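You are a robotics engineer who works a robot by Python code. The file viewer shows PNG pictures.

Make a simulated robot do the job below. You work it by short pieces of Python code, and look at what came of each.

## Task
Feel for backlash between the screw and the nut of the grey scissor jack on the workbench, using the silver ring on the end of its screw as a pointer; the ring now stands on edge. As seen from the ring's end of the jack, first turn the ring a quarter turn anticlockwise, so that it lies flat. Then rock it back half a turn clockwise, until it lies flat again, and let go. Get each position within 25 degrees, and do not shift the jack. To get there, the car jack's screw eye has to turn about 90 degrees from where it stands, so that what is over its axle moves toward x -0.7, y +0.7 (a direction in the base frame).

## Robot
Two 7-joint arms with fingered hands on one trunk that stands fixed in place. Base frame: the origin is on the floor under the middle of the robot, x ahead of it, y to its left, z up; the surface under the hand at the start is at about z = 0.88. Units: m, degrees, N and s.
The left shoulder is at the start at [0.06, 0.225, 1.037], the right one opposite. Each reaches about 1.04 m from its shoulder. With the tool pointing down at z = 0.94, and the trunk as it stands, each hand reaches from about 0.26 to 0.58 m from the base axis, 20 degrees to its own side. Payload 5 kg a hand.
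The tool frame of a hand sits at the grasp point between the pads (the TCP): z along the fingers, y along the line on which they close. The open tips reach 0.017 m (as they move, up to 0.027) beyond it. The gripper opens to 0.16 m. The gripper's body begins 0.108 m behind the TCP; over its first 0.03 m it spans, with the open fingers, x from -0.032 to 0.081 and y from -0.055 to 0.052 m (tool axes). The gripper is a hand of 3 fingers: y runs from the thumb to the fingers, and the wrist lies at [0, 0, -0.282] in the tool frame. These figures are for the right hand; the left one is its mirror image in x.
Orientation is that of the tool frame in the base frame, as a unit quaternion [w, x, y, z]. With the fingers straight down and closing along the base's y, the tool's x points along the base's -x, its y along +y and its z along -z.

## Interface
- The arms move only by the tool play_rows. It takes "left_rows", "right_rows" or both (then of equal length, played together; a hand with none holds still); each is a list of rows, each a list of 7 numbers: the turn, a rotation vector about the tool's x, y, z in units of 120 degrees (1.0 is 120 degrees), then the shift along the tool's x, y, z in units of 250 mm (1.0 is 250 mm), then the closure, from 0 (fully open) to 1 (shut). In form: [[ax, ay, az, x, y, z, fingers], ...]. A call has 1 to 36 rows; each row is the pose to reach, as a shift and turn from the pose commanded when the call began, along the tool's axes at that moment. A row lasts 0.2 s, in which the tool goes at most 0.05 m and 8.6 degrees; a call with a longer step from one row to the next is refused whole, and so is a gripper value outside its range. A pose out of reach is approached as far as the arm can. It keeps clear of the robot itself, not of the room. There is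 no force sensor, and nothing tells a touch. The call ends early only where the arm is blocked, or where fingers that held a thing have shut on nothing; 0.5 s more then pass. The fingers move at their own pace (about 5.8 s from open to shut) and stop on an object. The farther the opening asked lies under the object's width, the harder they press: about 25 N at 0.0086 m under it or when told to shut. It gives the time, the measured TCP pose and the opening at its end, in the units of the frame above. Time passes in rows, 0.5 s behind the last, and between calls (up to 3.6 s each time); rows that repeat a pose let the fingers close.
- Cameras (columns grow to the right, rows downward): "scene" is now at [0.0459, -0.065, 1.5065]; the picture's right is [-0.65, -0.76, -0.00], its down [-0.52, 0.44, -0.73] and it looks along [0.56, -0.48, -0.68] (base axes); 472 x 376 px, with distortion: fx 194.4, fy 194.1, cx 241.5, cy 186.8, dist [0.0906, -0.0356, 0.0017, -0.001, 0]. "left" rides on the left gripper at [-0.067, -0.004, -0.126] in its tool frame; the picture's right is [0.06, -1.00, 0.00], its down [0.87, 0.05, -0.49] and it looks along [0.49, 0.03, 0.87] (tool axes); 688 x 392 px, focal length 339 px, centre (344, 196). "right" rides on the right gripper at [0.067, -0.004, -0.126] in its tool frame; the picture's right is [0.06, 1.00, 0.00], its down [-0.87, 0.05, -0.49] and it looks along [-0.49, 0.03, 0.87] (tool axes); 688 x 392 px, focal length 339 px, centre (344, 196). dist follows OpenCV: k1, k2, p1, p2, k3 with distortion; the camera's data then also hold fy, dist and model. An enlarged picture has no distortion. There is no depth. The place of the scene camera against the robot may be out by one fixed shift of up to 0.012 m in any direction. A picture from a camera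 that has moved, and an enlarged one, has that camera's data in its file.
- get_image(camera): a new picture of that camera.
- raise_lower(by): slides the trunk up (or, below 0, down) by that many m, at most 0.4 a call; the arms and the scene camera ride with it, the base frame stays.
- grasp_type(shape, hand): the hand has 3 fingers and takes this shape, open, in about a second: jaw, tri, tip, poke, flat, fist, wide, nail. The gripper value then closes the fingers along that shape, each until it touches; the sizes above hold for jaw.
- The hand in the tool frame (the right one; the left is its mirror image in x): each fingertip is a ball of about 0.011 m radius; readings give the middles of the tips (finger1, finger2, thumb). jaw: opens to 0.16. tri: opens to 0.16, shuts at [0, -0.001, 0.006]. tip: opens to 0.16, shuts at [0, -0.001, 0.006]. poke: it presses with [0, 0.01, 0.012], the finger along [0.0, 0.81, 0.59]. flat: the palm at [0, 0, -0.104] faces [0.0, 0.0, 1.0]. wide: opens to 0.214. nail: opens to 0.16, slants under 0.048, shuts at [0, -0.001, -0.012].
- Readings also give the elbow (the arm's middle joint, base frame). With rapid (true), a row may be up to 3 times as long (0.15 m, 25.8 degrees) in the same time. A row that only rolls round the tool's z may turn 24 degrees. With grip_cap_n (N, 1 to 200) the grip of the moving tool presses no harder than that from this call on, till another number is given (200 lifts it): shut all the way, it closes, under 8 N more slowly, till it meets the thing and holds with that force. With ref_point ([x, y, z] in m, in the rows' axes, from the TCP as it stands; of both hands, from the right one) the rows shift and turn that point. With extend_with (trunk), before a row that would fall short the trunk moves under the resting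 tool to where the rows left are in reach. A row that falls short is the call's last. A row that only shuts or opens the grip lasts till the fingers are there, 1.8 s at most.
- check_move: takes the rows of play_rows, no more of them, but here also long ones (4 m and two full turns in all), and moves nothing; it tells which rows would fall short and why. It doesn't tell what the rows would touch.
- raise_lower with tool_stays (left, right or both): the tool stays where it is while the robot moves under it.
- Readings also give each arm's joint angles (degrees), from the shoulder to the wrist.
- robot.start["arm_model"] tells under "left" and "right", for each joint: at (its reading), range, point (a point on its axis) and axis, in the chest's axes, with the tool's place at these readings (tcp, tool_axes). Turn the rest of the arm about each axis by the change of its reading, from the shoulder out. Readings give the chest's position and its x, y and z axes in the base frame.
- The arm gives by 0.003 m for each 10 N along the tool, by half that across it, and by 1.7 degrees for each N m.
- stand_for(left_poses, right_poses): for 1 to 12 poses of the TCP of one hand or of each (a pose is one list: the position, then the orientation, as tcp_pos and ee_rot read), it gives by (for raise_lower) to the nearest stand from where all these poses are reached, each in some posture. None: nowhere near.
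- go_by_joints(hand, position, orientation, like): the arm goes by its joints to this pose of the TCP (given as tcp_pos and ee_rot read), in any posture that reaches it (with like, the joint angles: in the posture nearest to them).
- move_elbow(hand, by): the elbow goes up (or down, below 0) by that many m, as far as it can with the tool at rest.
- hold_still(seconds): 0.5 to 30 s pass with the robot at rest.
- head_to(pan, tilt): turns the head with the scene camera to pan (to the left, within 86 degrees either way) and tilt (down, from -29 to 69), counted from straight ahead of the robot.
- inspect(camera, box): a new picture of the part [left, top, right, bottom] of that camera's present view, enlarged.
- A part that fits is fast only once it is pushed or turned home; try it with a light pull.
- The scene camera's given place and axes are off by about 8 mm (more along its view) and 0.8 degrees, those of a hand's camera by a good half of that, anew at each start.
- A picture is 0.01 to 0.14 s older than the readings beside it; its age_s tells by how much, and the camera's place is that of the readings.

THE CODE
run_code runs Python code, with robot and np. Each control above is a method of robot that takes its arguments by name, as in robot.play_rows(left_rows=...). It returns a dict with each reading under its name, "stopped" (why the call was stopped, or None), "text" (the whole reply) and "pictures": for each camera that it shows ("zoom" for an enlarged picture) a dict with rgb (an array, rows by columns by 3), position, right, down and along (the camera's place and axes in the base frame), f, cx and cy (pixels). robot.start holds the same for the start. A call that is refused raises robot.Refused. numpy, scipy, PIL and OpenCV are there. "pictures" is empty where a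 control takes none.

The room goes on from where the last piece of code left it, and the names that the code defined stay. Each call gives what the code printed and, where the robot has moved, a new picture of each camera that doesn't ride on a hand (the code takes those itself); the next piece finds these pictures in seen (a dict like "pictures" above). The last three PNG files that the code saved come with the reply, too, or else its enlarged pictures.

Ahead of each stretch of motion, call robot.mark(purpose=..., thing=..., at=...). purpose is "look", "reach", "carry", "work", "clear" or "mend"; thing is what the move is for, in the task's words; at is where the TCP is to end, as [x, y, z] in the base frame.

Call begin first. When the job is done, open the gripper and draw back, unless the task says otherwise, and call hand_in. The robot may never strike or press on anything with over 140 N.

Request:
begin()

```text
The code runs in /workdir/runs/start0.
time_s: 0.0
left_tcp_pos: [0.5967, -0.0872, 1.1047]
left_ee_rot: [0.001, 0.0, 1.0, 0.0]
left_width: 0.1596
left_shape: jaw
left_fingertips: [[-0.0142, 0.0906, 0.0063], [0.0153, 0.0906, 0.0065], [-0.0003, -0.0923, 0.0046]]
left_joint angles: [-43.8, 48.0, -14.3, 52.3, -42.6, 111.9, 87.0]
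left_elbow: [0.3023, 0.1022, 1.3372]
right_tcp_pos: [0.4565, -0.5787, 1.162]
right_ee_rot: [0.0, 0.0, 1.0, 0.0]
right_width: 0.16
right_shape: jaw
right_fingertips: [[0.0149, 0.0903, 0.0075], [-0.0152, 0.0901, 0.0065], [-0.0004, -0.0918, 0.0056]]
right_joint angles: [44.5, 9.9, 23.4, 68.4, -61.1, 115.8, -153.6]
right_elbow: [0.1433, -0.4171, 1.3827]
trunk travel left (down, up): [-0.425, 0.165]
chest position: [0.0009, -0.0007, 1.0362]
chest axes: [[1.0, 0.0004, -0.0001], [-0.0004, 1.0, 0.0002], [0.0001, -0.0002, 1.0]]
head pan, tilt: [-40.6, 42.7]
at 0 s; pictures: scene
```

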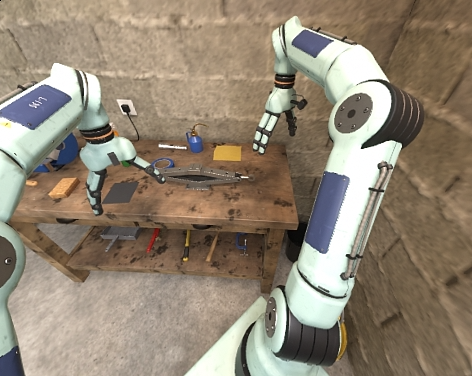

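```python
from PIL import Image
print(robot.start.keys())
print(robot.start['arm_model'])
z=robot.inspect(camera='scene',box=[150,140,270,220])
print(z['text'])
pz=z['pictures']['zoom']
print({k:v for k,v in pz.items() if k!='rgb'}, pz['rgb'].shape)
Image.fromarray(pz['rgb']).save('z.png')
l=robot.get_image(camera='left')['pictures']['left']; r=robot.get_image(camera='right')['pictures']['right']
Image.fromarray(l['rgb']).save('l.png');Image.fromarray(r['rgb']).save('r.png')
print({k:v for k,v in l.items() if k!='rgb'});print({k:v for k,v in r.items() if k!='rgb'})
```

```text
dict_keys(['stopped', 'text', 'time_s', 'left_tcp_pos', 'left_ee_rot', 'left_width', 'left_shape', 'left_fingertips', 'left_joint angles', 'left_elbow', 'right_tcp_pos', 'right_ee_rot', 'right_width', 'right_shape', 'right_fingertips', 'right_joint angles', 'right_elbow', 'trunk travel left (down, up)', 'chest position', 'chest axes', 'head pan, tilt', 'pictures', 'arm_model'])
{'left': {'at': [-43.8, 48.05, -14.28, 52.3, -42.63, 111.9, 87.03], 'range': [[-129.0, 129.0], [-84.0, 118.0], [-147.0, 147.0], [2.0, 147.0], [-164.0, 164.0], [-164.0, 164.0], [-172.0, 172.0]], 'point': [[0.0599, 0.1664, -0.1604], [0.0599, 0.225, 0.0], [0.1246, 0.1944, 0.097], [0.3003, 0.1034, 0.3005], [0.3959, 0.0451, 0.3425], [0.5961, -0.0875, 0.3497], [0.5961, -0.0875, 0.2797]], 'axis': [[-0.0001, 0.3431, 0.9393], [0.6921, 0.678, -0.2476], [-0.5367, 0.2541, -0.8046], [0.5517, 0.8272, -0.1068], [-0.8334, 0.552, -0.0298], [-0.0453, 0.8649, 0.5], [-0.0002, 0.0002, 1.0]], 'slides': [False, False, False, False, False, False, False], 'tcp': [0.5962, -0.0876, 0.068], 'tool_axes': [[-1.0, -0.0004, -0.0002], [-0.0004, 1.0, -0.0002], [0.0002, -0.0002, -1.0]]}, 'right': {'at': [44.54, 9.9, 23.4, 68.36, -61.06, 115.78, -153.61], 'range':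 [[-129.0, 129.0], [-84.0, 118.0], [-147.0, 147.0], [2.0, 147.0], [-164.0, 164.0], [-164.0, 164.0], [-172.0, 172.0]], 'point': [[0.0599, -0.1661, -0.1603], [0.0599, -0.2247, 0.0001], [0.0747, -0.279, 0.1067], [0.145, -0.4165, 0.3448], [0.2383, -0.4766, 0.3893], [0.4553, -0.5782, 0.4076], [0.4554, -0.5781, 0.3376]], 'axis': [[0.0001, 0.3428, -0.9394], [0.7014, 0.6696, 0.2444], [0.1225, -0.4509, 0.8841], [0.3649, 0.8489, 0.3824], [0.9031, -0.4226, 0.0764], [0.7762, 0.3849, -0.4994], [0.0008, 0.0005, -1.0]], 'slides': [False, False, False, False, False, False, False], 'tcp': [0.4555, -0.578, 0.1259], 'tool_axes': [[-1.0, 0.0003, -0.0008], [0.0003, 1.0, 0.0005], [0.0008, 0.0005, -1.0]]}}
3.99 times; it has an f, cx and cy of its own
{'position': array([ 0.0459, -0.065 ,  1.5065]), 'right': array([-6.500e-01, -7.599e-01, -1.000e-04]), 'down': array([-0.5153,  0.4408, -0.7349]), 'along': array([ 0.5585, -0.4777, -0.6781]), 'f': 775.8, 'cx': 358.3, 'cy': 215.1, 'age_s': 0.023} (376, 472, 3)
{'position': array([ 0.6634, -0.0909,  1.2295]), 'right': array([-0.0624, -0.998 ,  0.0015]), 'down': array([-0.8698,  0.0551,  0.4904]), 'along': array([-0.4895,  0.0293, -0.8715]), 'f': 338.6, 'cx': 344.0, 'cy': 196.0, 'age_s': 0.019}
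{'position': array([ 0.3885, -0.5844,  1.2886]), 'right': array([-6.180e-02,  9.981e-01,  8.000e-04]), 'down': array([0.8686, 0.0533, 0.4926]), 'along': array([ 0.4916,  0.0312, -0.8703]), 'f': 338.6, 'cx': 344.0, 'cy': 196.0, 'age_s': 0.021}
at 0 s; pictures: z.png, l.png, r.png
```

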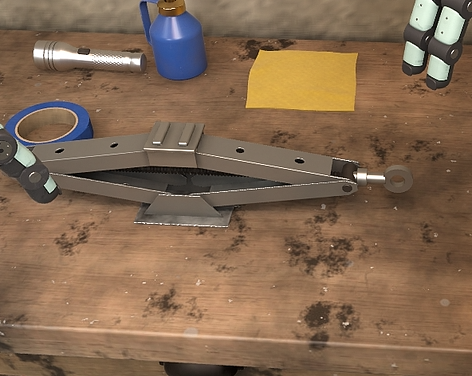

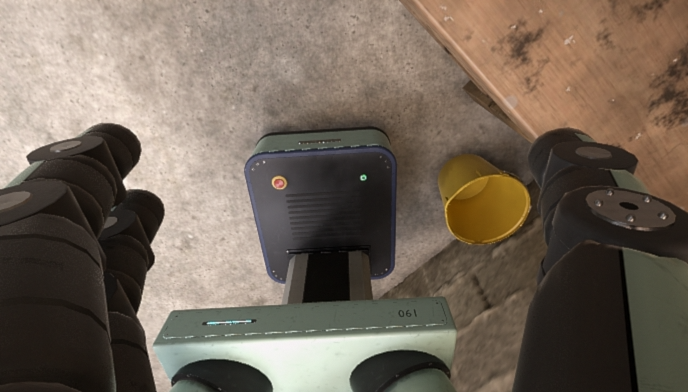

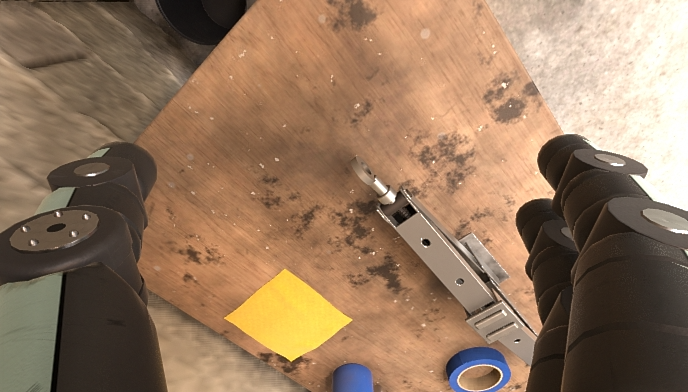

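```python
def zoom(cam,box,name,scale=2):
    p=robot.inspect(camera=cam,box=box)['pictures']['zoom']
    im=Image.fromarray(p['rgb']); im.resize((im.width*scale,im.height*scale),Image.BICUBIC).save(name)
    print({k:v for k,v in p.items() if k!='rgb'}, p['rgb'].shape)
    return p
zs=zoom('scene',[200,146,279,209],'zs.png',2)
zr=zoom('right',[320,145,460,225],'zr.png',2)
zr2=zoom('right',[310,140,600,392],'zr2.png',2)
```

```text
{'position': array([ 0.0459, -0.065 ,  1.5065]), 'right': array([-6.500e-01, -7.599e-01, -1.000e-04]), 'down': array([-0.5153,  0.4408, -0.7349]), 'along': array([ 0.5585, -0.4777, -0.6781]), 'f': 1163.3, 'cx': 247.5, 'cy': 243.6, 'age_s': 0.023} (376, 472, 3)
{'position': array([ 0.3885, -0.5844,  1.2886]), 'right': array([-6.180e-02,  9.981e-01,  8.000e-04]), 'down': array([0.8686, 0.0533, 0.4926]), 'along': array([ 0.4916,  0.0312, -0.8703]), 'f': 1659.3, 'cx': 118.6, 'cy': 249.9, 'age_s': 0.021} (392, 688, 3)
{'position': array([ 0.3885, -0.5844,  1.2886]), 'right': array([-6.180e-02,  9.981e-01,  8.000e-04]), 'down': array([0.8686, 0.0533, 0.4926]), 'along': array([ 0.4916,  0.0312, -0.8703]), 'f': 526.7, 'cx': 171.3, 'cy': 87.1, 'age_s': 0.021} (392, 688, 3)
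at 0 s; pictures: zs.png, zr.png, zr2.png
```

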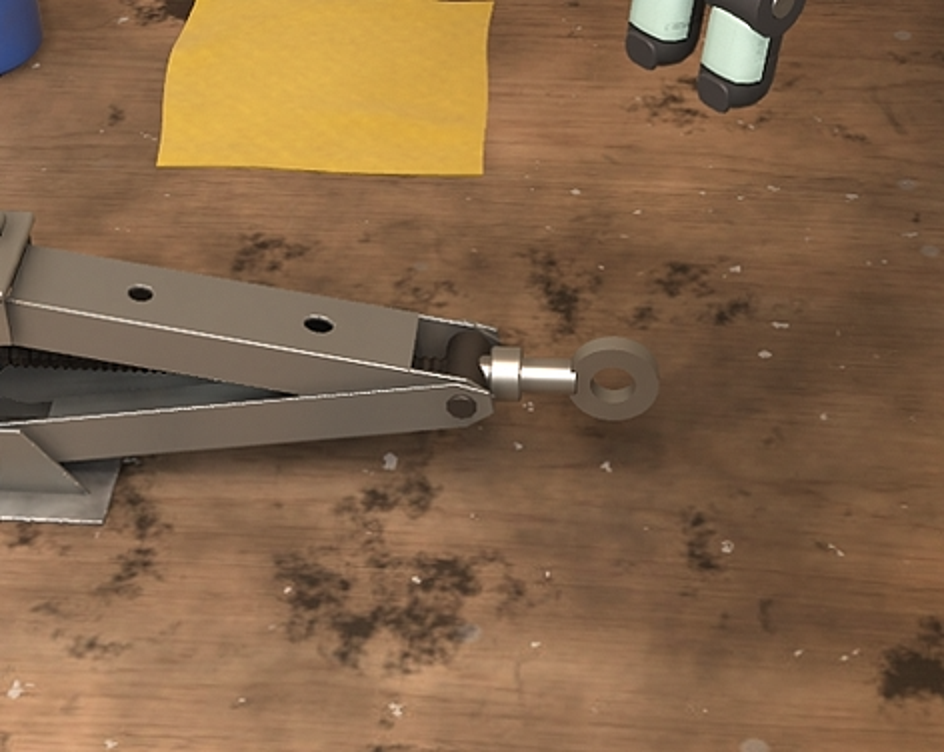

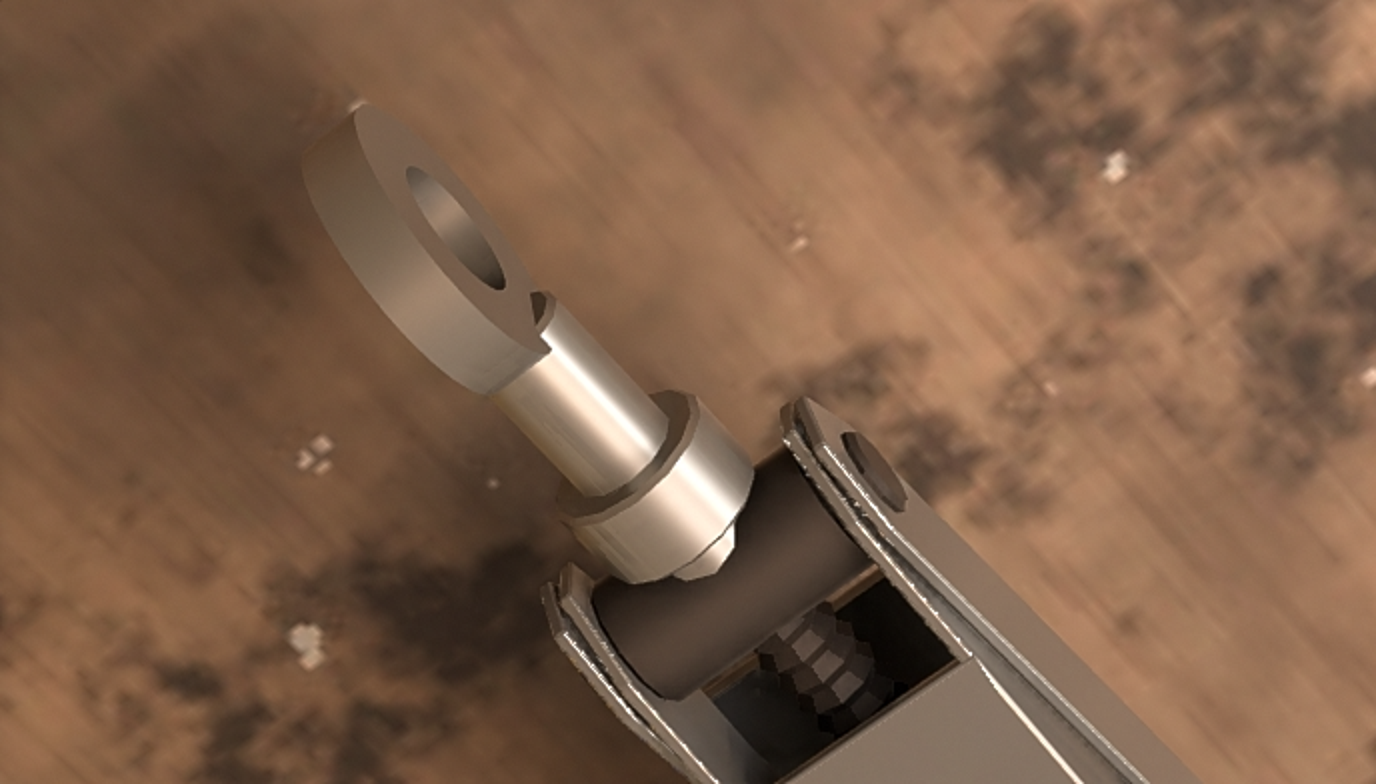

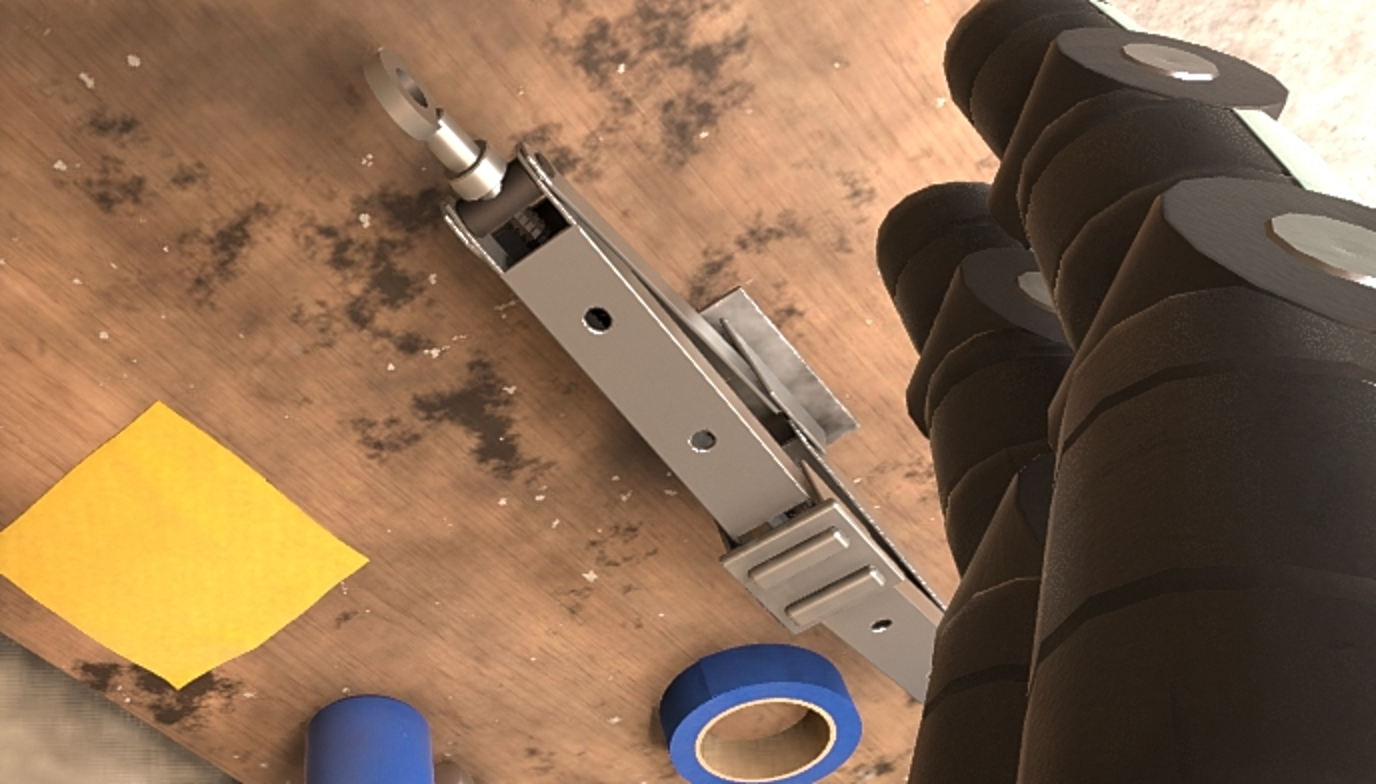

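```python
def ray(p,u,v,s=2):
    u=(u+0.5)/s-0.5; v=(v+0.5)/s-0.5
    d=p['along']+p['right']*(u-p['cx'])/p['f']+p['down']*(v-p['cy'])/p['f']
    return np.array(p['position']),d/np.linalg.norm(d)
def tri(*rs):
    A=np.zeros((3,3));b=np.zeros(3)
    for o,d in rs:
        M=np.eye(3)-np.outer(d,d);A+=M;b+=M@o
    x=np.linalg.solve(A,b)
    return x,[np.linalg.norm(np.cross(x-o,d)) for o,d in rs]
def onz(r,z):
    o,d=r; return o+d*(z-o[2])/d[2]
def proj(p,X,s=2):
    d=np.array(X)-p['position'];w=d@p['along']
    return (np.stack([p['cx']+p['f']*(d@p['right'])/w,p['cy']+p['f']*(d@p['down'])/w],-1)+0.5)*s-0.5
np.set_printoptions(precision=4,suppress=True)
print('ring face',tri(ray(zs,613,386),ray(zr,455,228)))
print('pin',tri(ray(zs,461,406),ray(zr,877,470)))
print('hole1',tri(ray(zs,318,324),ray(zr2,597,319)))
print('hole2',tri(ray(zs,140,293),ray(zr2,703,440)))
print('cloth',tri(ray(zs,483,173),ray(zr2,159,402)))
print('cloth',tri(ray(zs,157,165),ray(zr2,369,561)))
print('base corner',tri(ray(zs,103,523),ray(zr2,741,288)))
print('top corner',tri(ray(zs,412,369),ray(zr2,574,225)))
print('top corner',tri(ray(zs,418,317),ray(zr2,505,272)))
print('speck',tri(ray(zs,765,354),ray(zr2,133,61)))
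zs2=zoom('scene',[150,146,229,209],'zs2.png',2)
zs3=zoom('scene',[190,110,350,238],'zs3.png',2)
```

```text
ring face (array([ 0.5498, -0.5497,  0.9215]), [np.float64(0.0062958893892050335), np.float64(0.006295889389204949)])
pin (array([ 0.5768, -0.4948,  0.9256]), [np.float64(0.006937046155312972), np.float64(0.0069370461553131075)])
hole1 (array([ 0.6319, -0.4692,  0.9476]), [np.float64(0.007935487062058844), np.float64(0.007935487062059095)])
hole2 (array([ 0.6784, -0.4199,  0.9619]), [np.float64(0.008899856004366078), np.float64(0.008899856004365953)])
cloth (array([ 0.7569, -0.6578,  0.8672]), [np.float64(0.009095858199445106), np.float64(0.009095858199445077)])
cloth (array([ 0.8586, -0.5407,  0.8738]), [np.float64(0.010605729407629888), np.float64(0.010605729407630179)])
base corner (array([ 0.6621, -0.3797,  0.8757]), [np.float64(0.008712600719387094), np.float64(0.008712600719387243)])
top corner (array([ 0.5932, -0.4839,  0.9407]), [np.float64(0.007746494382246461), np.float64(0.007746494382246581)])
top corner (array([ 0.6176, -0.507 ,  0.9395]), [np.float64(0.007625615577074531), np.float64(0.007625615577074748)])
speck (array([ 0.5747, -0.6672,  0.8578]), [np.float64(0.005147651247023039), np.float64(0.005147651247023144)])
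{'position': array([ 0.0459, -0.065 ,  1.5065]), 'right': array([-0.65  , -0.7599, -0.0001]), 'down': array([-0.5153,  0.4408, -0.7349]), 'along': array([ 0.5585, -0.4777, -0.6781]), 'f': 1163.3, 'cx': 541.8, 'cy': 243.6, 'age_s': 0.023} (376, 472, 3)
{'position': array([ 0.0459, -0.065 ,  1.5065]), 'right': array([-0.65  , -0.7599, -0.0001]), 'down': array([-0.5153,  0.4408, -0.7349]), 'along': array([ 0.5585, -0.4777, -0.6781]), 'f': 577.2, 'cx': 154.3, 'cy': 225.4, 'age_s': 0.023} (376, 472, 3)
at 0 s; pictures: zs2.png, zs3.png
```

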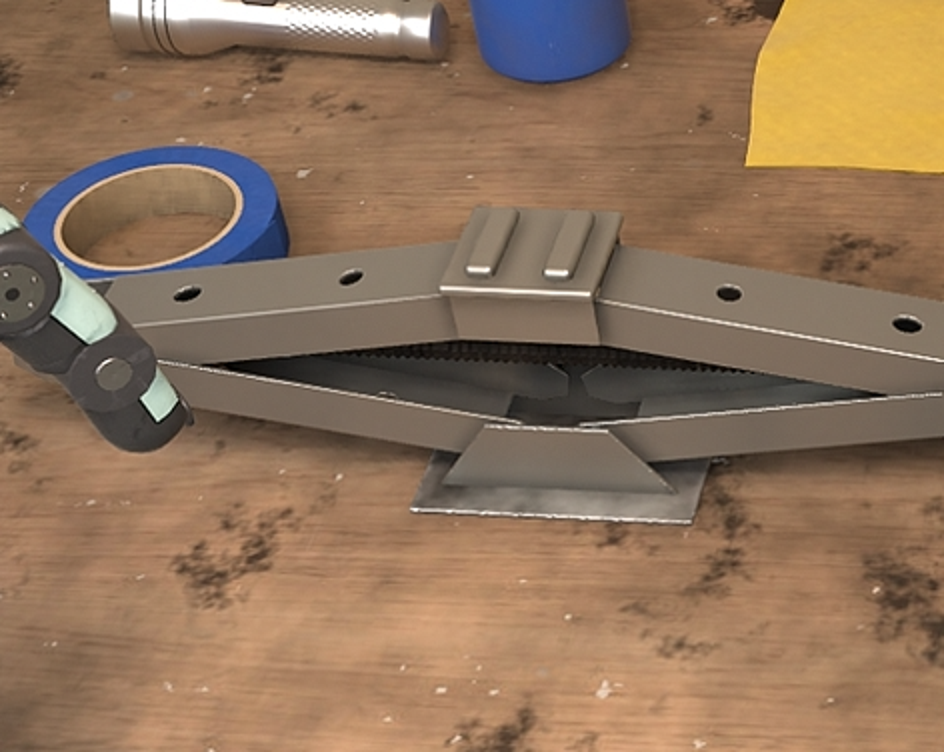

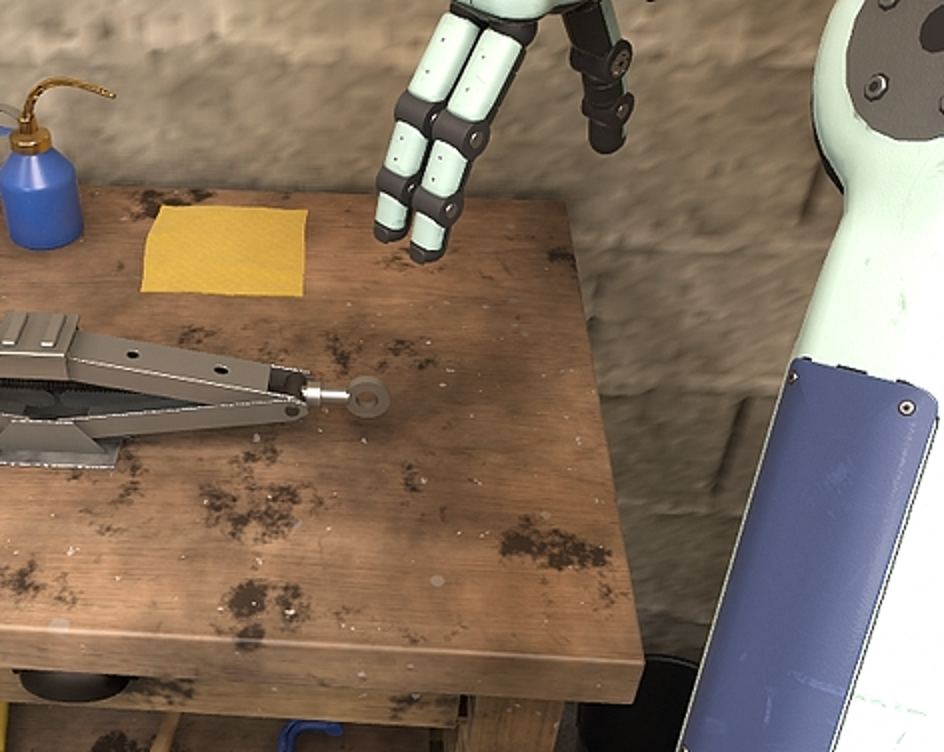

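```python
zh=zoom('scene',[235,82,330,158],'zh.png',3)
zl=zoom('scene',[65,125,180,217],'zl.png',3)
Image.fromarray(r['rgb']).resize((1376,784),Image.BICUBIC).point(lambda v:255*(v/255)**0.6).save('r2.png')
# wall / bench edge
for uv in [(375,290),(430,252),(535,185)]: print('wall foot',onz(ray(l,*uv,1),0))
for uv in [(135,143),(255,2),(487,2),(563,130)]: print('bench edge',onz(ray(r,*uv,1),0.878))
for uv in [(643,660),(566,202),(0,630)]: print('bench edge s',onz(ray(zs3,*uv,2),0.878))
```

```text
{'position': array([ 0.0459, -0.065 ,  1.5065]), 'right': array([-0.65  , -0.7599, -0.0001]), 'down': array([-0.5153,  0.4408, -0.7349]), 'along': array([ 0.5585, -0.4777, -0.6781]), 'f': 981.1, 'cx': 32.4, 'cy': 519.5, 'age_s': 0.023} (376, 472, 3)
{'position': array([ 0.0459, -0.065 ,  1.5065]), 'right': array([-0.65  , -0.7599, -0.0001]), 'down': array([-0.5153,  0.4408, -0.7349]), 'along': array([ 0.5585, -0.4777, -0.6781]), 'f': 805.8, 'cx': 709.5, 'cy': 252.6, 'age_s': 0.023} (376, 472, 3)
wall foot [-0.5685 -0.1691  0.    ]
wall foot [-0.347  -0.4256  0.    ]
wall foot [-0.0251 -0.8335  0.    ]
bench edge [ 0.5591 -0.8414  0.878 ]
bench edge [ 0.3921 -0.6776  0.878 ]
bench edge [ 0.377  -0.4339  0.878 ]
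bench edge [ 0.5085 -0.3011  0.878 ]
bench edge s [ 0.2608 -0.5438  0.878 ]
bench edge s [ 0.6813 -0.9628  0.878 ]
bench edge s [ 0.564  -0.2285  0.878 ]
at 0 s; pictures: zh.png, zl.png, r2.png
```

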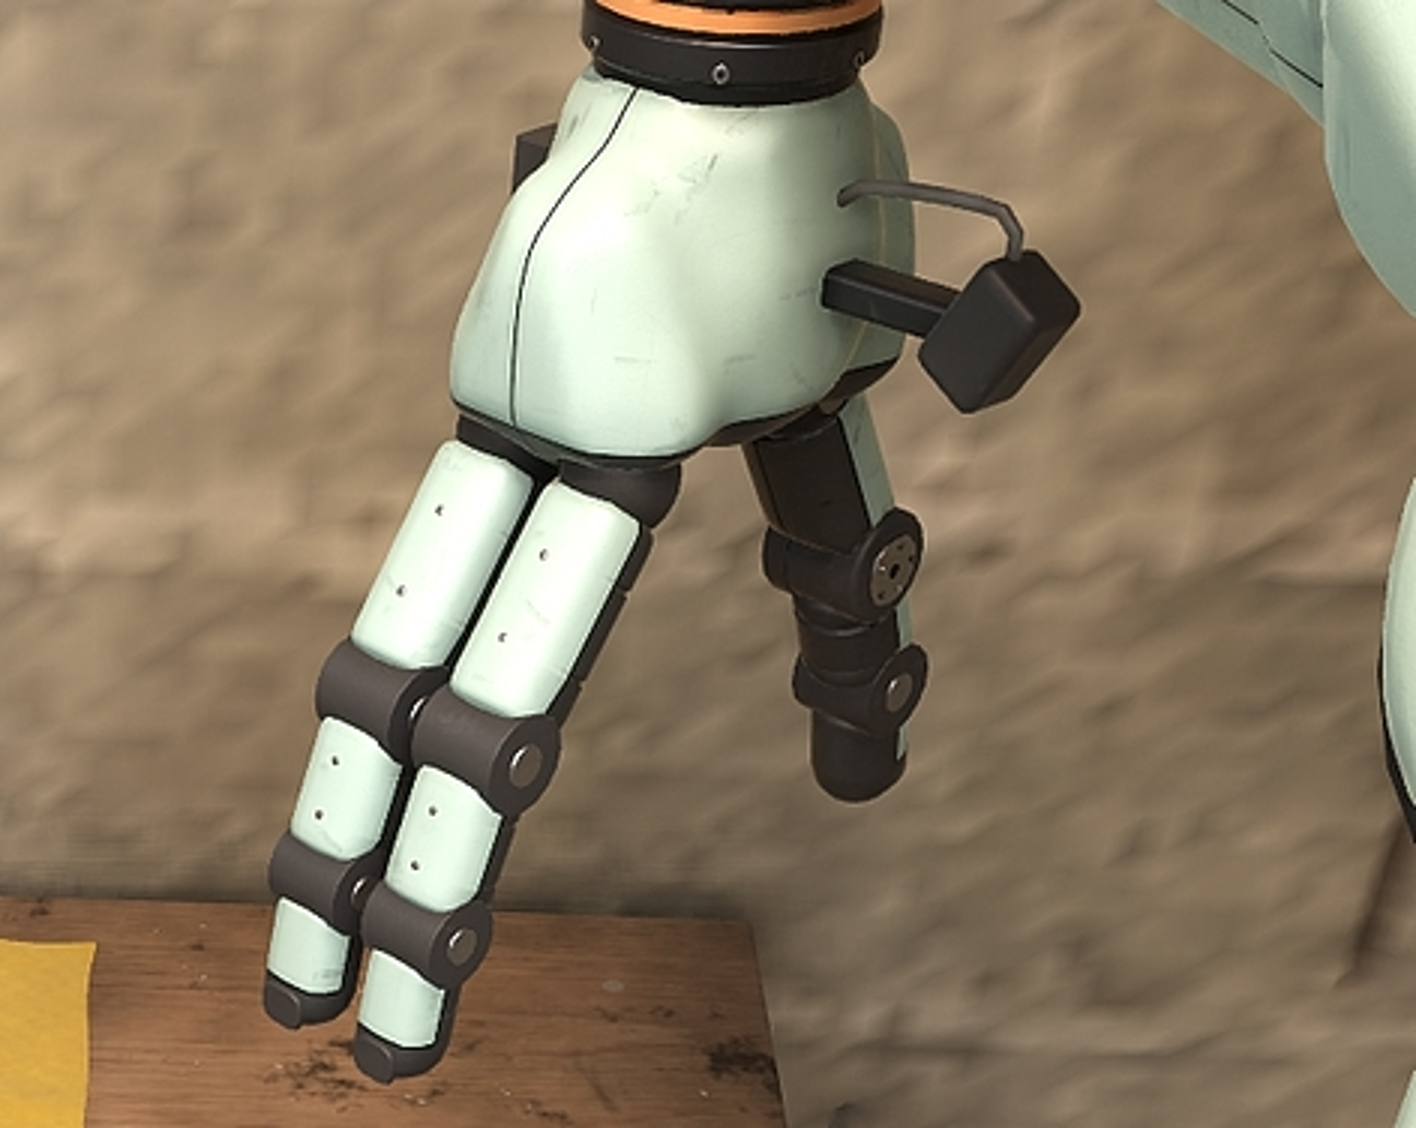

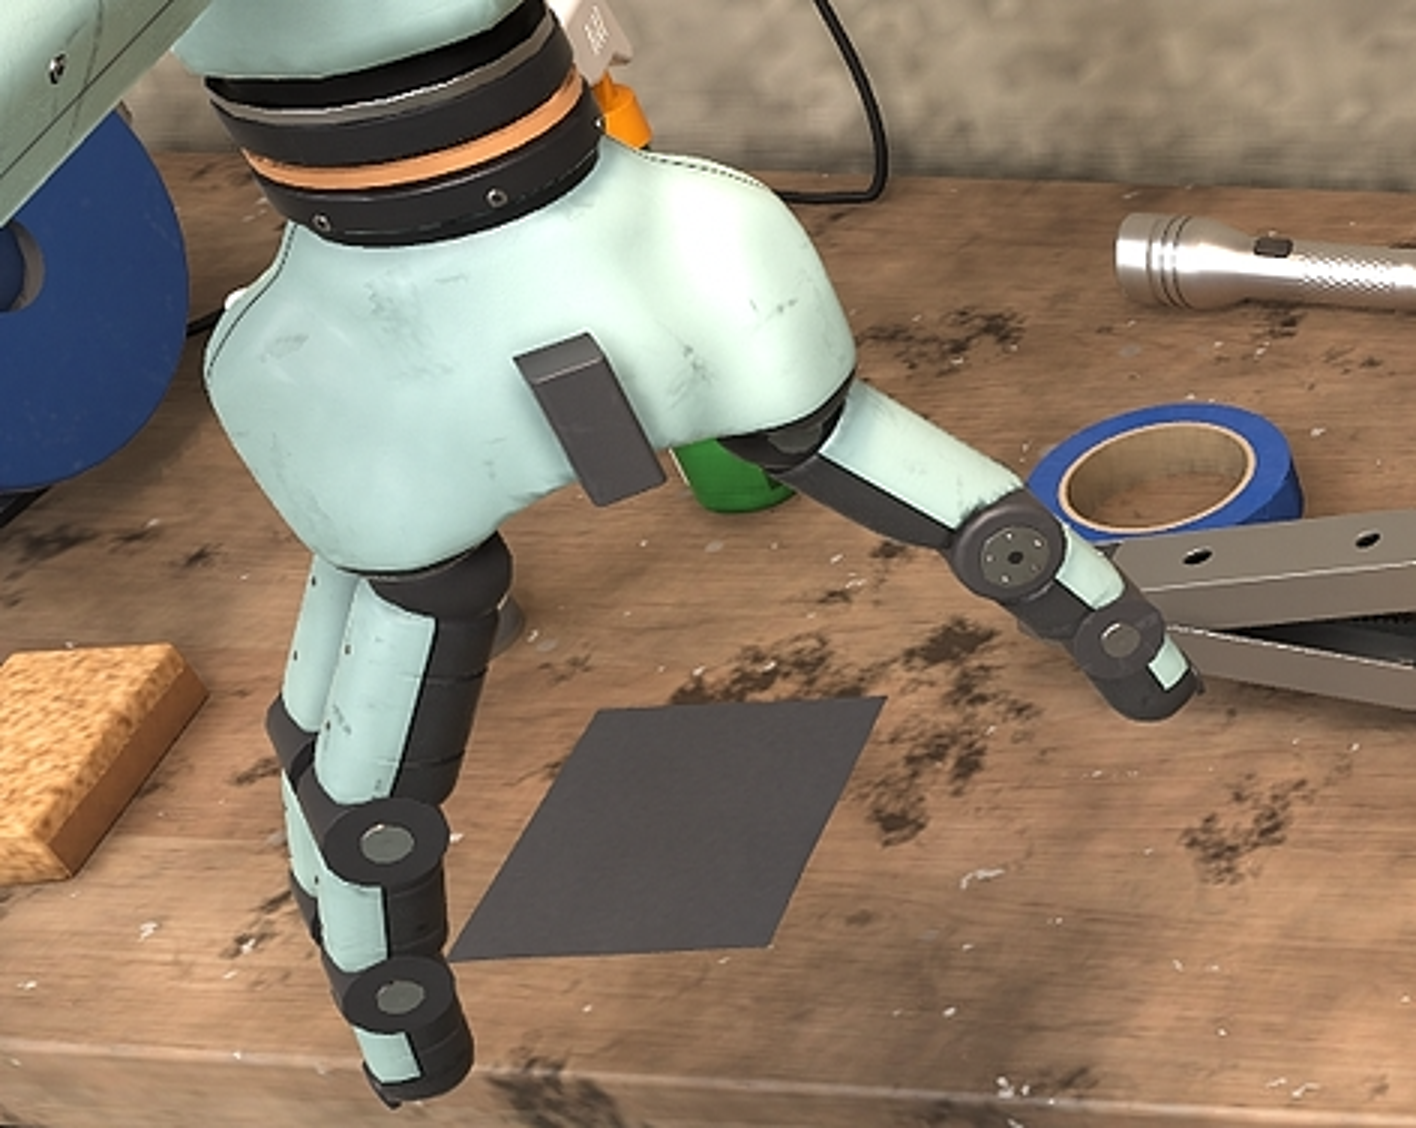

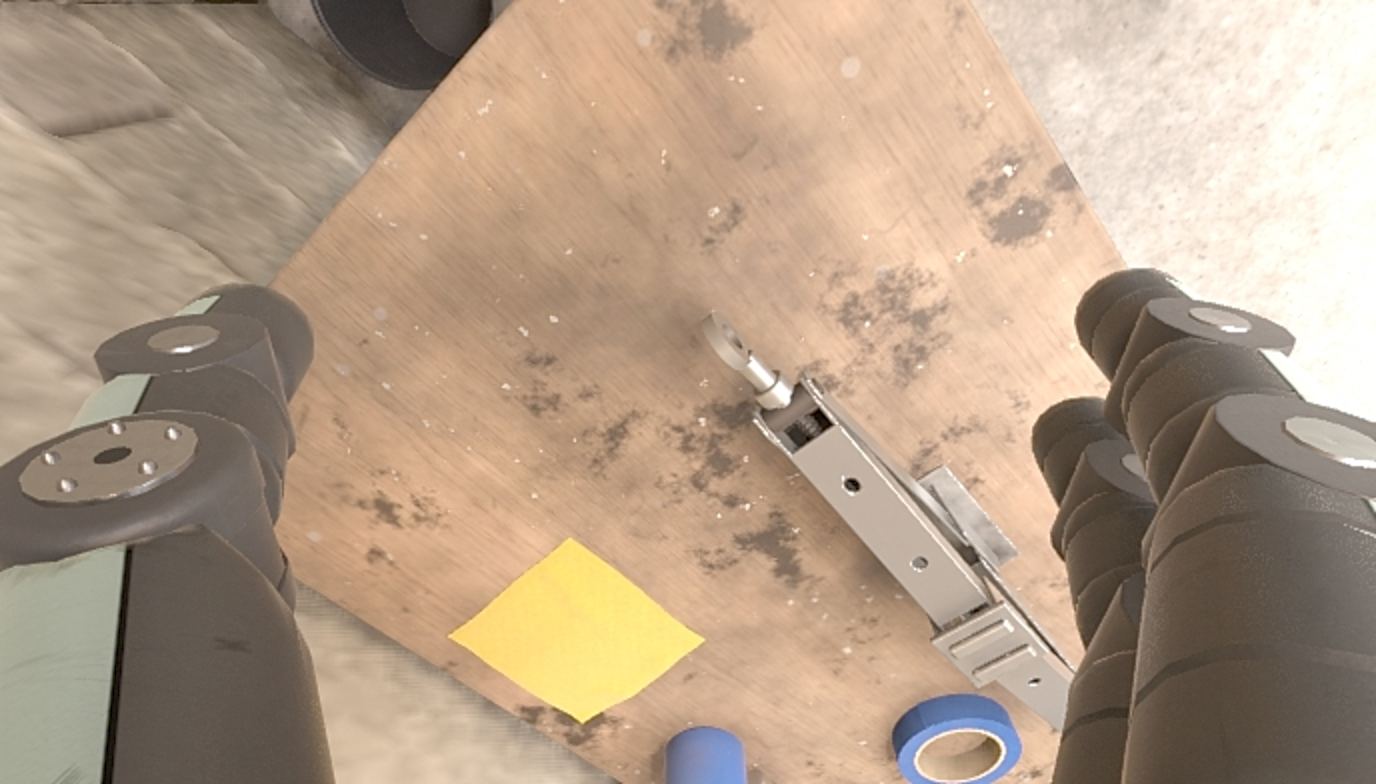

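```python
from scipy.spatial.transform import Rotation as Rot
from scipy.optimize import least_squares
def q2R(q): return Rot.from_quat([q[1],q[2],q[3],q[0]]).as_matrix()
def R2q(R): q=Rot.from_matrix(R).as_quat(); return [float(q[3]),float(q[0]),float(q[1]),float(q[2])]
S=robot.start
def tips(st,h): return np.array(st[h+'_tcp_pos'])+np.array(st[h+'_fingertips'])@q2R(st[h+'_ee_rot']).T
print(proj(zh,tips(S,'right'),3)); print(proj(zl,tips(S,'left'),3)); print(proj(r,tips(S,'right'),2))
obs={ # name: [(cam,pic,u,v,scale)]
'ringface':[('s',zs,613,386,2),('h',zr,455,228,2)],
'pin':[('s',zs,461,406,2),('h',zr,877,470,2)],
'hole1':[('s',zs,318,324,2),('h',zr2,597,319,2)],
'hole2':[('s',zs,140,293,2),('h',zr2,703,440,2)],
'hole3':[('s',zs2,351,277,2),('h',zr2,881,625,2)],
'Tcloth1':[('s',zs,483,173,2),('h',zr2,159,402,2)],
'Tcloth2':[('s',zs,157,165,2),('h',zr2,369,561,2)],
'Tcloth3':[('s',zs3,307,210,2),('h',r,448,637,2)],
'base1':[('s',zs,103,522,2),('h',zr2,741,288,2)],
'base2':[('s',zs2,411,511,2),('h',zr2,858,426,2)],
'top1':[('s',zs,412,369,2),('h',zr,973,657,2)],
'top2':[('s',zs,418,317,2),('h',zr2,505,272,2)],
'sad1':[('s',zs2,596,293,2),('h',zr2,832,500,2)],
'sad2':[('s',zs2,622,212,2),('h',zr2,722,560,2)],
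'Tsp1':[('s',zs,765,354,2),('h',zr2,133,61,2)],
'Tsp2':[('s',zs3,437,581,2),('h',r,850,67,2)],
'Tsp3':[('s',zs,727,547,2),('h',r,714,212,2)],
'Tsp4':[('s',zs,395,709,2),('h',r,1009,169,2)],
}
tr=tips(S,'right');tl=tips(S,'left')
known=[(tr[0],'s',zh,402,1035,3,0.002),(tr[1],'s',zh,308,982,3,0.002),(tr[2],'s',zh,858,757,3,0.0015),
(tl[1],'s',zl,417,1052,3,0.002),(tl[2],'s',zl,1148,675,3,0.002)]
def corr(p,c):
    M=np.stack([p['right'],p['down'],p['along']],1)
    M2=M@Rot.from_rotvec(c[3:]).as_matrix()
    q=dict(p);q['position']=p['position']+M@c[:3];q['right'],q['down'],q['along']=M2.T
    return q
def BA(verbose=True):
    names=list(obs)
    X0=[tri(*[ray(o[1],o[2],o[3],o[4]) for o in obs[n]])[0] for n in names]
    def res(x):
        C={'s':x[:6],'h':x[6:12]};zt=x[12];X=x[13:].reshape(-1,3);out=[]
        out+=list(x[:3]/0.008)+list(x[3:6]/np.radians(0.6))+list(x[6:9]/0.003)+list(x[9:12]/np.radians(0.35))+[(zt-0.88)/0.005]
        for n,P in zip(names,X):
            for c,p,u,v,s in obs[n]:
                out+=list((proj(corr(p,C[c]),P,s)-[u,v])/max(1.5,p['f']*s*0.0015))
            if n[0]=='T': out.append((P[2]-zt)/(0.0015 if 'cloth' in n else 0.0005))
        for P,c,p,u,v,s,sig in known:
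            dist=(P-p['position'])@p['along']
            out+=list((proj(corr(p,C[c]),P,s)-[u,v])/(sig/dist*p['f']*s))
        return np.array(out)
    sol=least_squares(res,np.r_[np.zeros(12),0.88,np.ravel(X0)],x_scale=0.01,loss='soft_l1')
    x=sol.x;P=dict(zip(names,x[13:].reshape(-1,3)))
    if verbose:
        print('cost',sol.cost,'max',abs(sol.fun).max());print('scene',x[:3],np.degrees(x[3:6]),'hand',x[6:9],np.degrees(x[9:12]),'table',x[12])
        for n in names: print(n,P[n])
    return {'s':x[:6],'h':x[6:12]},x[12],P
C,zt,P=BA()
for a_,b_ in [('hole1','hole2'),('hole1','hole3'),('base1','base2')]:
    d=P[b_]-P[a_];print(np.degrees(np.arctan2(d[1],d[0])),d)
```

```text
[[385.3138 973.2208]
 [294.19   916.3619]
 [849.4229 697.7379]]
[[ 318.6277  926.807 ]
 [ 349.6162 1000.3316]
 [1102.1361  623.1858]]
[[1117.7867  323.6766]
 [1071.6436  442.5653]
 [ 269.7782  344.729 ]]
cost 49.51313581788512 max 29.099756314120317
scene [-0.0006 -0.0078 -0.0128] [ 0.3744 -0.3895  0.2073] hand [0.0017 0.0007 0.0045] [ 0.0152 -0.0742  0.1085] table 0.8809326354610586
ringface [ 0.5505 -0.5477  0.9363]
pin [ 0.579  -0.4944  0.9371]
hole1 [ 0.635  -0.4691  0.9569]
hole2 [ 0.6836 -0.4199  0.9689]
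hole3 [ 0.7899 -0.3135  0.9691]
Tcloth1 [ 0.7554 -0.6532  0.8813]
Tcloth2 [ 0.8647 -0.5397  0.8811]
Tcloth3 [ 0.874  -0.7609  0.8807]
base1 [ 0.6677 -0.3797  0.8832]
base2 [ 0.7502 -0.2983  0.8813]
top1 [ 0.5951 -0.483   0.9523]
top2 [ 0.6193 -0.5063  0.9507]
sad1 [ 0.6959 -0.3707  0.9863]
sad2 [ 0.7329 -0.4058  0.9861]
Tsp1 [ 0.5705 -0.659   0.8809]
Tsp2 [ 0.413  -0.4936  0.8809]
Tsp3 [ 0.4951 -0.5608  0.8809]
Tsp4 [ 0.4618 -0.3921  0.881 ]
45.34900779602303 [0.0486 0.0492 0.012 ]
45.10768208749218 [0.155  0.1556 0.0121]
44.6469365170187 [ 0.0825  0.0815 -0.0019]
at 0 s; pictures: none, as the robot has not moved
```

```python
for n in obs:
    print(n,[np.round(proj(corr(p,C[c]),P[n],s)-[u,v],1) for c,p,u,v,s in obs[n]])
for Pk,c,p,u,v,s,sig in known: print(np.round(proj(corr(p,C[c]),Pk,s)-[u,v],1))
am=S['arm_model']['right']
def FK(q,chest=np.array(S['chest position']),full=False):
    R=np.eye(3);t=np.zeros(3);pts=[]
    for i in range(7):
        p=np.array(am['point'][i]);ax=np.array(am['axis'][i]);ax/=np.linalg.norm(ax)
        pts.append(R@p+t+chest)
        Ri=Rot.from_rotvec(ax*np.radians(q[i]-am['at'][i])).as_matrix()
        t=t+R@(p-Ri@p);R=R@Ri
    T=R@np.array(am['tcp'])+t+chest;RT=R@np.array(am['tool_axes']).T
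    return (T,RT,np.array(pts)) if full else (T,RT)
rng=np.array(am['range'])
def IK(p,R,q0):
    def f(q):
        T,RT=FK(q);return np.r_[(T-p)*1000,np.degrees(Rot.from_matrix(RT@R.T).as_rotvec())*3,(q-q0)*0.03]
    s=least_squares(f,np.clip(q0,rng[:,0]+1.1,rng[:,1]-1.1),bounds=(rng[:,0]+1,rng[:,1]-1));return s.x,np.linalg.norm(s.fun[:6])
up=np.array([0,0,1.])
def frame(yaw,alpha):
    a=np.array([np.cos(np.radians(yaw)),np.sin(np.radians(yaw)),0]);al=np.radians(alpha)
    z=a*np.cos(al)-up*np.sin(al);x=up*np.cos(al)+a*np.sin(al)
    return a,np.stack([x,np.cross(z,x),z],1)
c0=np.array([0.5535,-0.551,0.936])
from scipy.spatial.transform import Slerp
for alpha in (15,30):
    a,Rg=frame(45,alpha)
    q=np.array(S['right_joint angles'],float);p0=np.array(S['right_tcp_pos']);R0=q2R(S['right_ee_rot'])
    sl=Slerp([0,1],Rot.from_matrix([R0,Rg]))
    for t in np.linspace(0,1,16): q,e=IK(p0+(c0-p0)*t,sl(t).as_matrix(),q)
    print(alpha,'grasp',q.round(0),round(e,2),FK(q,full=True)[2][3:])
    for th in list(range(0,-91,-15))+list(range(-75,91,15)):
        q,e=IK(c0,Rot.from_rotvec(a*np.radians(th)).as_matrix()@Rg,q)
        if abs(th)==90: print(th,q.round(0),round(e,2),FK(q,full=True)[2][3:])
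```

```text
ringface [array([-1.2, -0.8]), array([-0.3, -0.8])]
pin [array([-0.3, -0.3]), array([-0.1, -0.3])]
hole1 [array([0.3, 0.3]), array([0. , 0.1])]
hole2 [array([-0.1, -0.1]), array([-0., -0.])]
hole3 [array([-0.5, -1. ]), array([-0. , -0.2])]
Tcloth1 [array([-1.1,  1.1]), array([-0.3, -0. ])]
Tcloth2 [array([-0.7, -0.1]), array([-0.1, -0.2])]
Tcloth3 [array([0.9, 0.1]), array([0.3, 0.5])]
base1 [array([-0.8, -0.9]), array([-0. , -0.3])]
base2 [array([-1.2, -1.9]), array([-0.1, -0.5])]
top1 [array([-1.4, -1.4]), array([-0.3, -1.2])]
top2 [array([0., 0.]), array([0., 0.])]
sad1 [array([0.1, 0.2]), array([0. , 0.1])]
sad2 [array([1.2, 2.5]), array([0. , 0.5])]
Tsp1 [array([ 0.9, -0.3]), array([0.1, 0.1])]
Tsp2 [array([ 0.3, -0.5]), array([0.2, 0. ])]
Tsp3 [array([-0.2, -0.8]), array([ 0.1, -0.1])]
Tsp4 [array([ 58. , 101.6]), array([0.2, 2.7])]
[-1.4  1.8]
[ 3.  -1.5]
[-1.5  1.5]
[ 0.8 -2.4]
[-4.2 -0.5]
15 grasp [ 59.  35.  -0.  88.  32.  97. -78.] 0.01 [[ 0.1961 -0.5402  1.2494]
 [ 0.2563 -0.6243  1.1893]
 [ 0.361  -0.7434  1.0088]
 [ 0.4089 -0.6956  0.9907]]
-90 [  89.   42.   37.  102.   46.   76. -171.] 0.04 [[ 0.0907 -0.5937  1.1984]
 [ 0.1645 -0.65    1.1229]
 [ 0.3096 -0.6919  0.936 ]
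 [ 0.3702 -0.6569  0.936 ]]
90 [ 58.  51.  -0.  66.  14. 132.  -3.] 0.0 [[ 0.238  -0.57    1.1489]
 [ 0.3001 -0.6595  1.0996]
 [ 0.4125 -0.7949  0.936 ]
 [ 0.4476 -0.7343  0.936 ]]
30 grasp [ 58.  28.   5.  89.  25.  82. -61.] 0.01 [[ 0.1814 -0.5177  1.287 ]
 [ 0.2516 -0.6014  1.2383]
 [ 0.3809 -0.7235  1.0767]
 [ 0.4238 -0.6807  1.0418]]
-90 [ 111.   59.   71.  116.   61.   35. -171.] 0.13 [[-0.0315 -0.6123  1.1042]
 [ 0.0709 -0.6425  1.0504]
 [ 0.2814 -0.6241  0.936 ]
 [ 0.3491 -0.606   0.936 ]]
90 [ 62.  64.  22.  39. -23. 154.  -4.] 0.03 [[ 0.2523 -0.5799  1.0592]
 [ 0.3218 -0.6751  1.0394]
 [ 0.4804 -0.823   0.936 ]
 [ 0.4986 -0.7555  0.936 ]]
at 0 s; pictures: none, as the robot has not moved
```

```python
del obs['Tsp4']
C,zt,P=BA()
def rows_from(p0,R0,poses):
    return [list(np.degrees(Rot.from_matrix(R0.T@R).as_rotvec())/120)+list(R0.T@(p-p0)/0.25)+[float(g)] for p,R,g in poses]
def Rx(d): return Rot.from_rotvec([np.radians(d),0,0]).as_matrix()
def Rturn(a,Rg,th,gm,gp):
    s=np.sin(np.radians(th)); g=(gp if th>0 else gm)*s
    return Rot.from_rotvec(a*np.radians(th)).as_matrix()@Rg@Rx(-g)
p0=np.array(S['right_tcp_pos']);R0=q2R(S['right_ee_rot'])
for alpha,gm,gp in [(10,15,15),(15,15,15),(20,15,15)]:
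    a,Rg=frame(45,alpha)
    sl=Slerp([0,1],Rot.from_matrix([R0,Rg]))
    poses=[(p0+(c0-p0)*t,sl(t).as_matrix(),0.7) for t in np.linspace(0,1,11)[1:]]
    ths=list(range(-15,-91,-15))+list(range(-75,91,15))
    poses+=[(c0,Rturn(a,Rg,th,gm,gp),0.7) for th in ths]
    q=np.array(S['right_joint angles'],float)
    for i,(p,R,g) in enumerate(poses):
        q,e=IK(p,R,q)
        if i in (9,15,len(poses)-1): print(alpha,i,q.round(0),round(e,2),R[:,2])
    print(robot.check_move(right_rows=rows_from(p0,R0,poses))['text'])
```

```text
cost 4.145671351862701 max 1.6007493913746498
scene [-0.0014 -0.0084 -0.0128] [ 0.3233 -0.337   0.2221] hand [0.0014 0.0007 0.0031] [ 0.0859 -0.0189  0.0404] table 0.8807980753926045
ringface [ 0.5499 -0.5476  0.9363]
pin [ 0.5782 -0.4941  0.9373]
hole1 [ 0.6342 -0.4687  0.9572]
hole2 [ 0.6826 -0.4195  0.9694]
hole3 [ 0.7884 -0.3132  0.9698]
Tcloth1 [ 0.755  -0.653   0.8812]
Tcloth2 [ 0.864  -0.5392  0.8811]
Tcloth3 [ 0.8736 -0.7607  0.8806]
base1 [ 0.6665 -0.3794  0.8837]
base2 [ 0.7486 -0.2979  0.8821]
top1 [ 0.5943 -0.4827  0.9525]
top2 [ 0.6186 -0.506   0.9508]
sad1 [ 0.6948 -0.3703  0.9869]
sad2 [ 0.7318 -0.4054  0.9866]
Tsp1 [ 0.5699 -0.6591  0.8808]
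Tsp2 [ 0.412  -0.4935  0.8808]
Tsp3 [ 0.4943 -0.5608  0.8808]
10 9 [ 57.  37.  -4.  87.  34. 105. -84.] 0.01 [ 0.6964  0.6964 -0.1736]
10 15 [  69.   30.   12.   99.   43.   81. -164.] 0.01 [ 0.7912  0.554  -0.2588]
10 27 [ 43.  42. -24.  76.  24. 123.  -2.] 0.01 [ 0.554   0.7912 -0.2588]
right hand would fall short: row 26, 27, 28 (row 26: joint 7 at its end (1 is at the shoulder); short by 0.0 m and 73.0 degrees; another posture of the arm reaches the last pose; with extend_with the robot looks for a place from which the rows are in reach)
right fingertips at the last pose, as now bent (base frame): [[0.556, -0.572, 0.848], [0.531, -0.555, 0.848], [0.569, -0.527, 1.024]]
15 9 [ 58.  35.  -1.  88.  32.  98. -78.] 0.01 [ 0.683   0.683  -0.2588]
15 15 [  72.   29.   15.  104.   49.   75. -165.] 0.01 [ 0.8365  0.483  -0.2588]
15 27 [ 47.  44. -17.  69.  17. 126.  -1.] 0.01 [ 0.483   0.8365 -0.2588]
right hand would fall short: row 26, 27, 28 (row 26: joint 7 at its end (1 is at the shoulder); short by 0.0 m and 81.0 degrees; another posture of the arm reaches the last pose; with extend_with the robot looks for a place from which the rows are in reach)
right fingertips at the last pose, as now bent (base frame): [[0.558, -0.572, 0.848], [0.532, -0.557, 0.848], [0.567, -0.526, 1.024]]
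20 9 [ 58.  32.   1.  88.  31.  92. -73.] 0.01 [ 0.6645  0.6645 -0.342 ]
20 15 [  74.   27.   18.  109.   57.   70. -168.] 0.02 [ 0.8754  0.4082 -0.2588]
20 27 [ 49.  47. -12.  63.   9. 131.  -2.] 0.01 [ 0.4082  0.8754 -0.2588]
right hand would fall short: row 26, 27, 28 (row 26: joint 7 at its end (1 is at the shoulder); short by 0.001 m and 88.0 degrees; another posture of the arm reaches the last pose; with extend_with the robot looks for a place from which the rows are in reach)
right fingertips at the last pose, as now bent (base frame): [[0.559, -0.572, 0.848], [0.532, -0.559, 0.848], [0.565, -0.524, 1.024]]
at 0 s; pictures: scene
```

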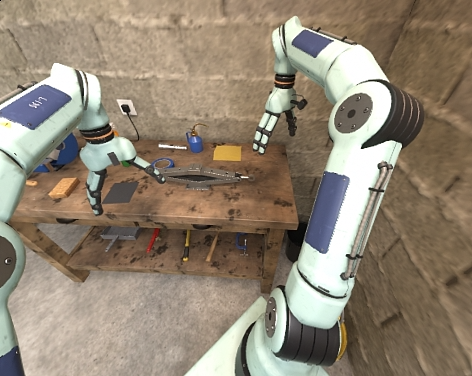

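```python
def rows_from(p0,R0,poses):
    out=[];prev=np.zeros(3)
    for p,R,g in poses:
        v=Rot.from_matrix(R0.T@R).as_rotvec();n=np.linalg.norm(v)
        if n>1e-6:
            w=v*(1-2*np.pi/n)
            if np.linalg.norm(w-prev)<np.linalg.norm(v-prev): v=w
        prev=v
        out.append([float(x) for x in list(np.degrees(v)/120)+list(R0.T@(p-p0)/0.25)+[g]])
    return out
for alpha,gm,gp in [(10,15,15),(15,15,15),(20,15,15)]:
    a,Rg=frame(45,alpha)
    sl=Slerp([0,1],Rot.from_matrix([R0,Rg]))
    poses=[(p0+(c0-p0)*t,sl(t).as_matrix(),0.7) for t in np.linspace(0,1,11)[1:]]
    ths=list(range(-15,-91,-15))+list(range(-75,91,15))
    poses+=[(c0,Rturn(a,Rg,th,gm,gp),0.7) for th in ths]
    rows=rows_from(p0,R0,poses)
    print(np.linalg.norm(np.array(rows)[-5:,:3],axis=1)*120)
    try: print(robot.check_move(right_rows=rows)['text'])
    except robot.Refused as e: print(e)
# ring geometry on its near face plane
n=np.array([-0.7071,0.7071,0])
def onplane(r,P0,n): o,d=r; return o+d*((P0-o)@n)/(d@n)
zs4=zoom('scene',[235,166,262,188],'zs4.png',2)
zc=corr(zs,C['s'])
for uv in [(570,385),(657,387),(613,421),(591,386),(636,386),(613,403),(613,368)]:
    X=onplane(ray(zc,*uv),P['ringface'],n)-P['ringface'];print(uv,X@a,X[2])
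from PIL import ImageDraw
def draw_ring(p,c,a,th,name,s=2,ro=0.017,ri=0.009,t=0.008,cc=None):
    im=Image.fromarray(p['rgb']);im=im.resize((im.width*s,im.height*s),Image.BICUBIC);d=ImageDraw.Draw(im)
    q=corr(p,cc) if cc is not None else p
    u=Rot.from_rotvec(a*np.radians(th)).apply(up);nn=np.cross(a,u)
    for rr in (ro,ri):
        for sg,col in ((-1,'red'),(1,'cyan')):
            for ph in np.linspace(0,2*np.pi,48):
                x,y=proj(q,c+nn*sg*t/2+rr*(np.cos(ph)*a+np.sin(ph)*u),s);d.ellipse([x-1,y-1,x+1,y+1],fill=col)
    im.save(name)
c0=P['ringface']-n*0.004;print(c0)
draw_ring(zr,c0,a,0,'o1.png',cc=C['h']);draw_ring(zs4,c0,a,0,'zs4.png',cc=C['s'])
```

```text
[168.9097 179.6506 189.6798 198.9739 207.6038]
every row is in reach
right fingertips at the last pose, as now bent (base frame): [[0.556, -0.572, 0.848], [0.531, -0.555, 0.848], [0.569, -0.527, 1.024]]
[166.5638 176.8259 186.431  195.363  203.6982]
every row is in reach
right fingertips at the last pose, as now bent (base frame): [[0.558, -0.572, 0.848], [0.532, -0.557, 0.848], [0.567, -0.526, 1.024]]
[164.2379 174.0053 183.1751 191.7381 199.7749]
every row is in reach
right fingertips at the last pose, as now bent (base frame): [[0.559, -0.572, 0.848], [0.532, -0.559, 0.848], [0.565, -0.524, 1.024]]
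{'position': array([ 0.0459, -0.065 ,  1.5065]), 'right': array([-0.65  , -0.7599, -0.0001]), 'down': array([-0.5153,  0.4408, -0.7349]), 'along': array([ 0.5585, -0.4777, -0.6781]), 'f': 3075.7, 'cx': 125.6, 'cy': 343.1, 'age_s': 0.023} (376, 472, 3)
(570, 385) 0.016555031215180777 -0.0006746835527052797
(657, 387) -0.01750387555508522 0.00032935673779166397
(613, 421) -0.0007960972617587885 -0.01824307666705316
(591, 386) 0.008309024347238778 -0.0006954451256340199
(636, 386) -0.009293235384260731 0.00035063470494223203
(613, 403) -0.0005420684834156572 -0.008895627146272345
(613, 368) -5.7888067131317194e-05 0.008920669218603683
[ 0.5527 -0.5504  0.9363]
at 0 s; pictures: scene, o1.png, zs4.png
```

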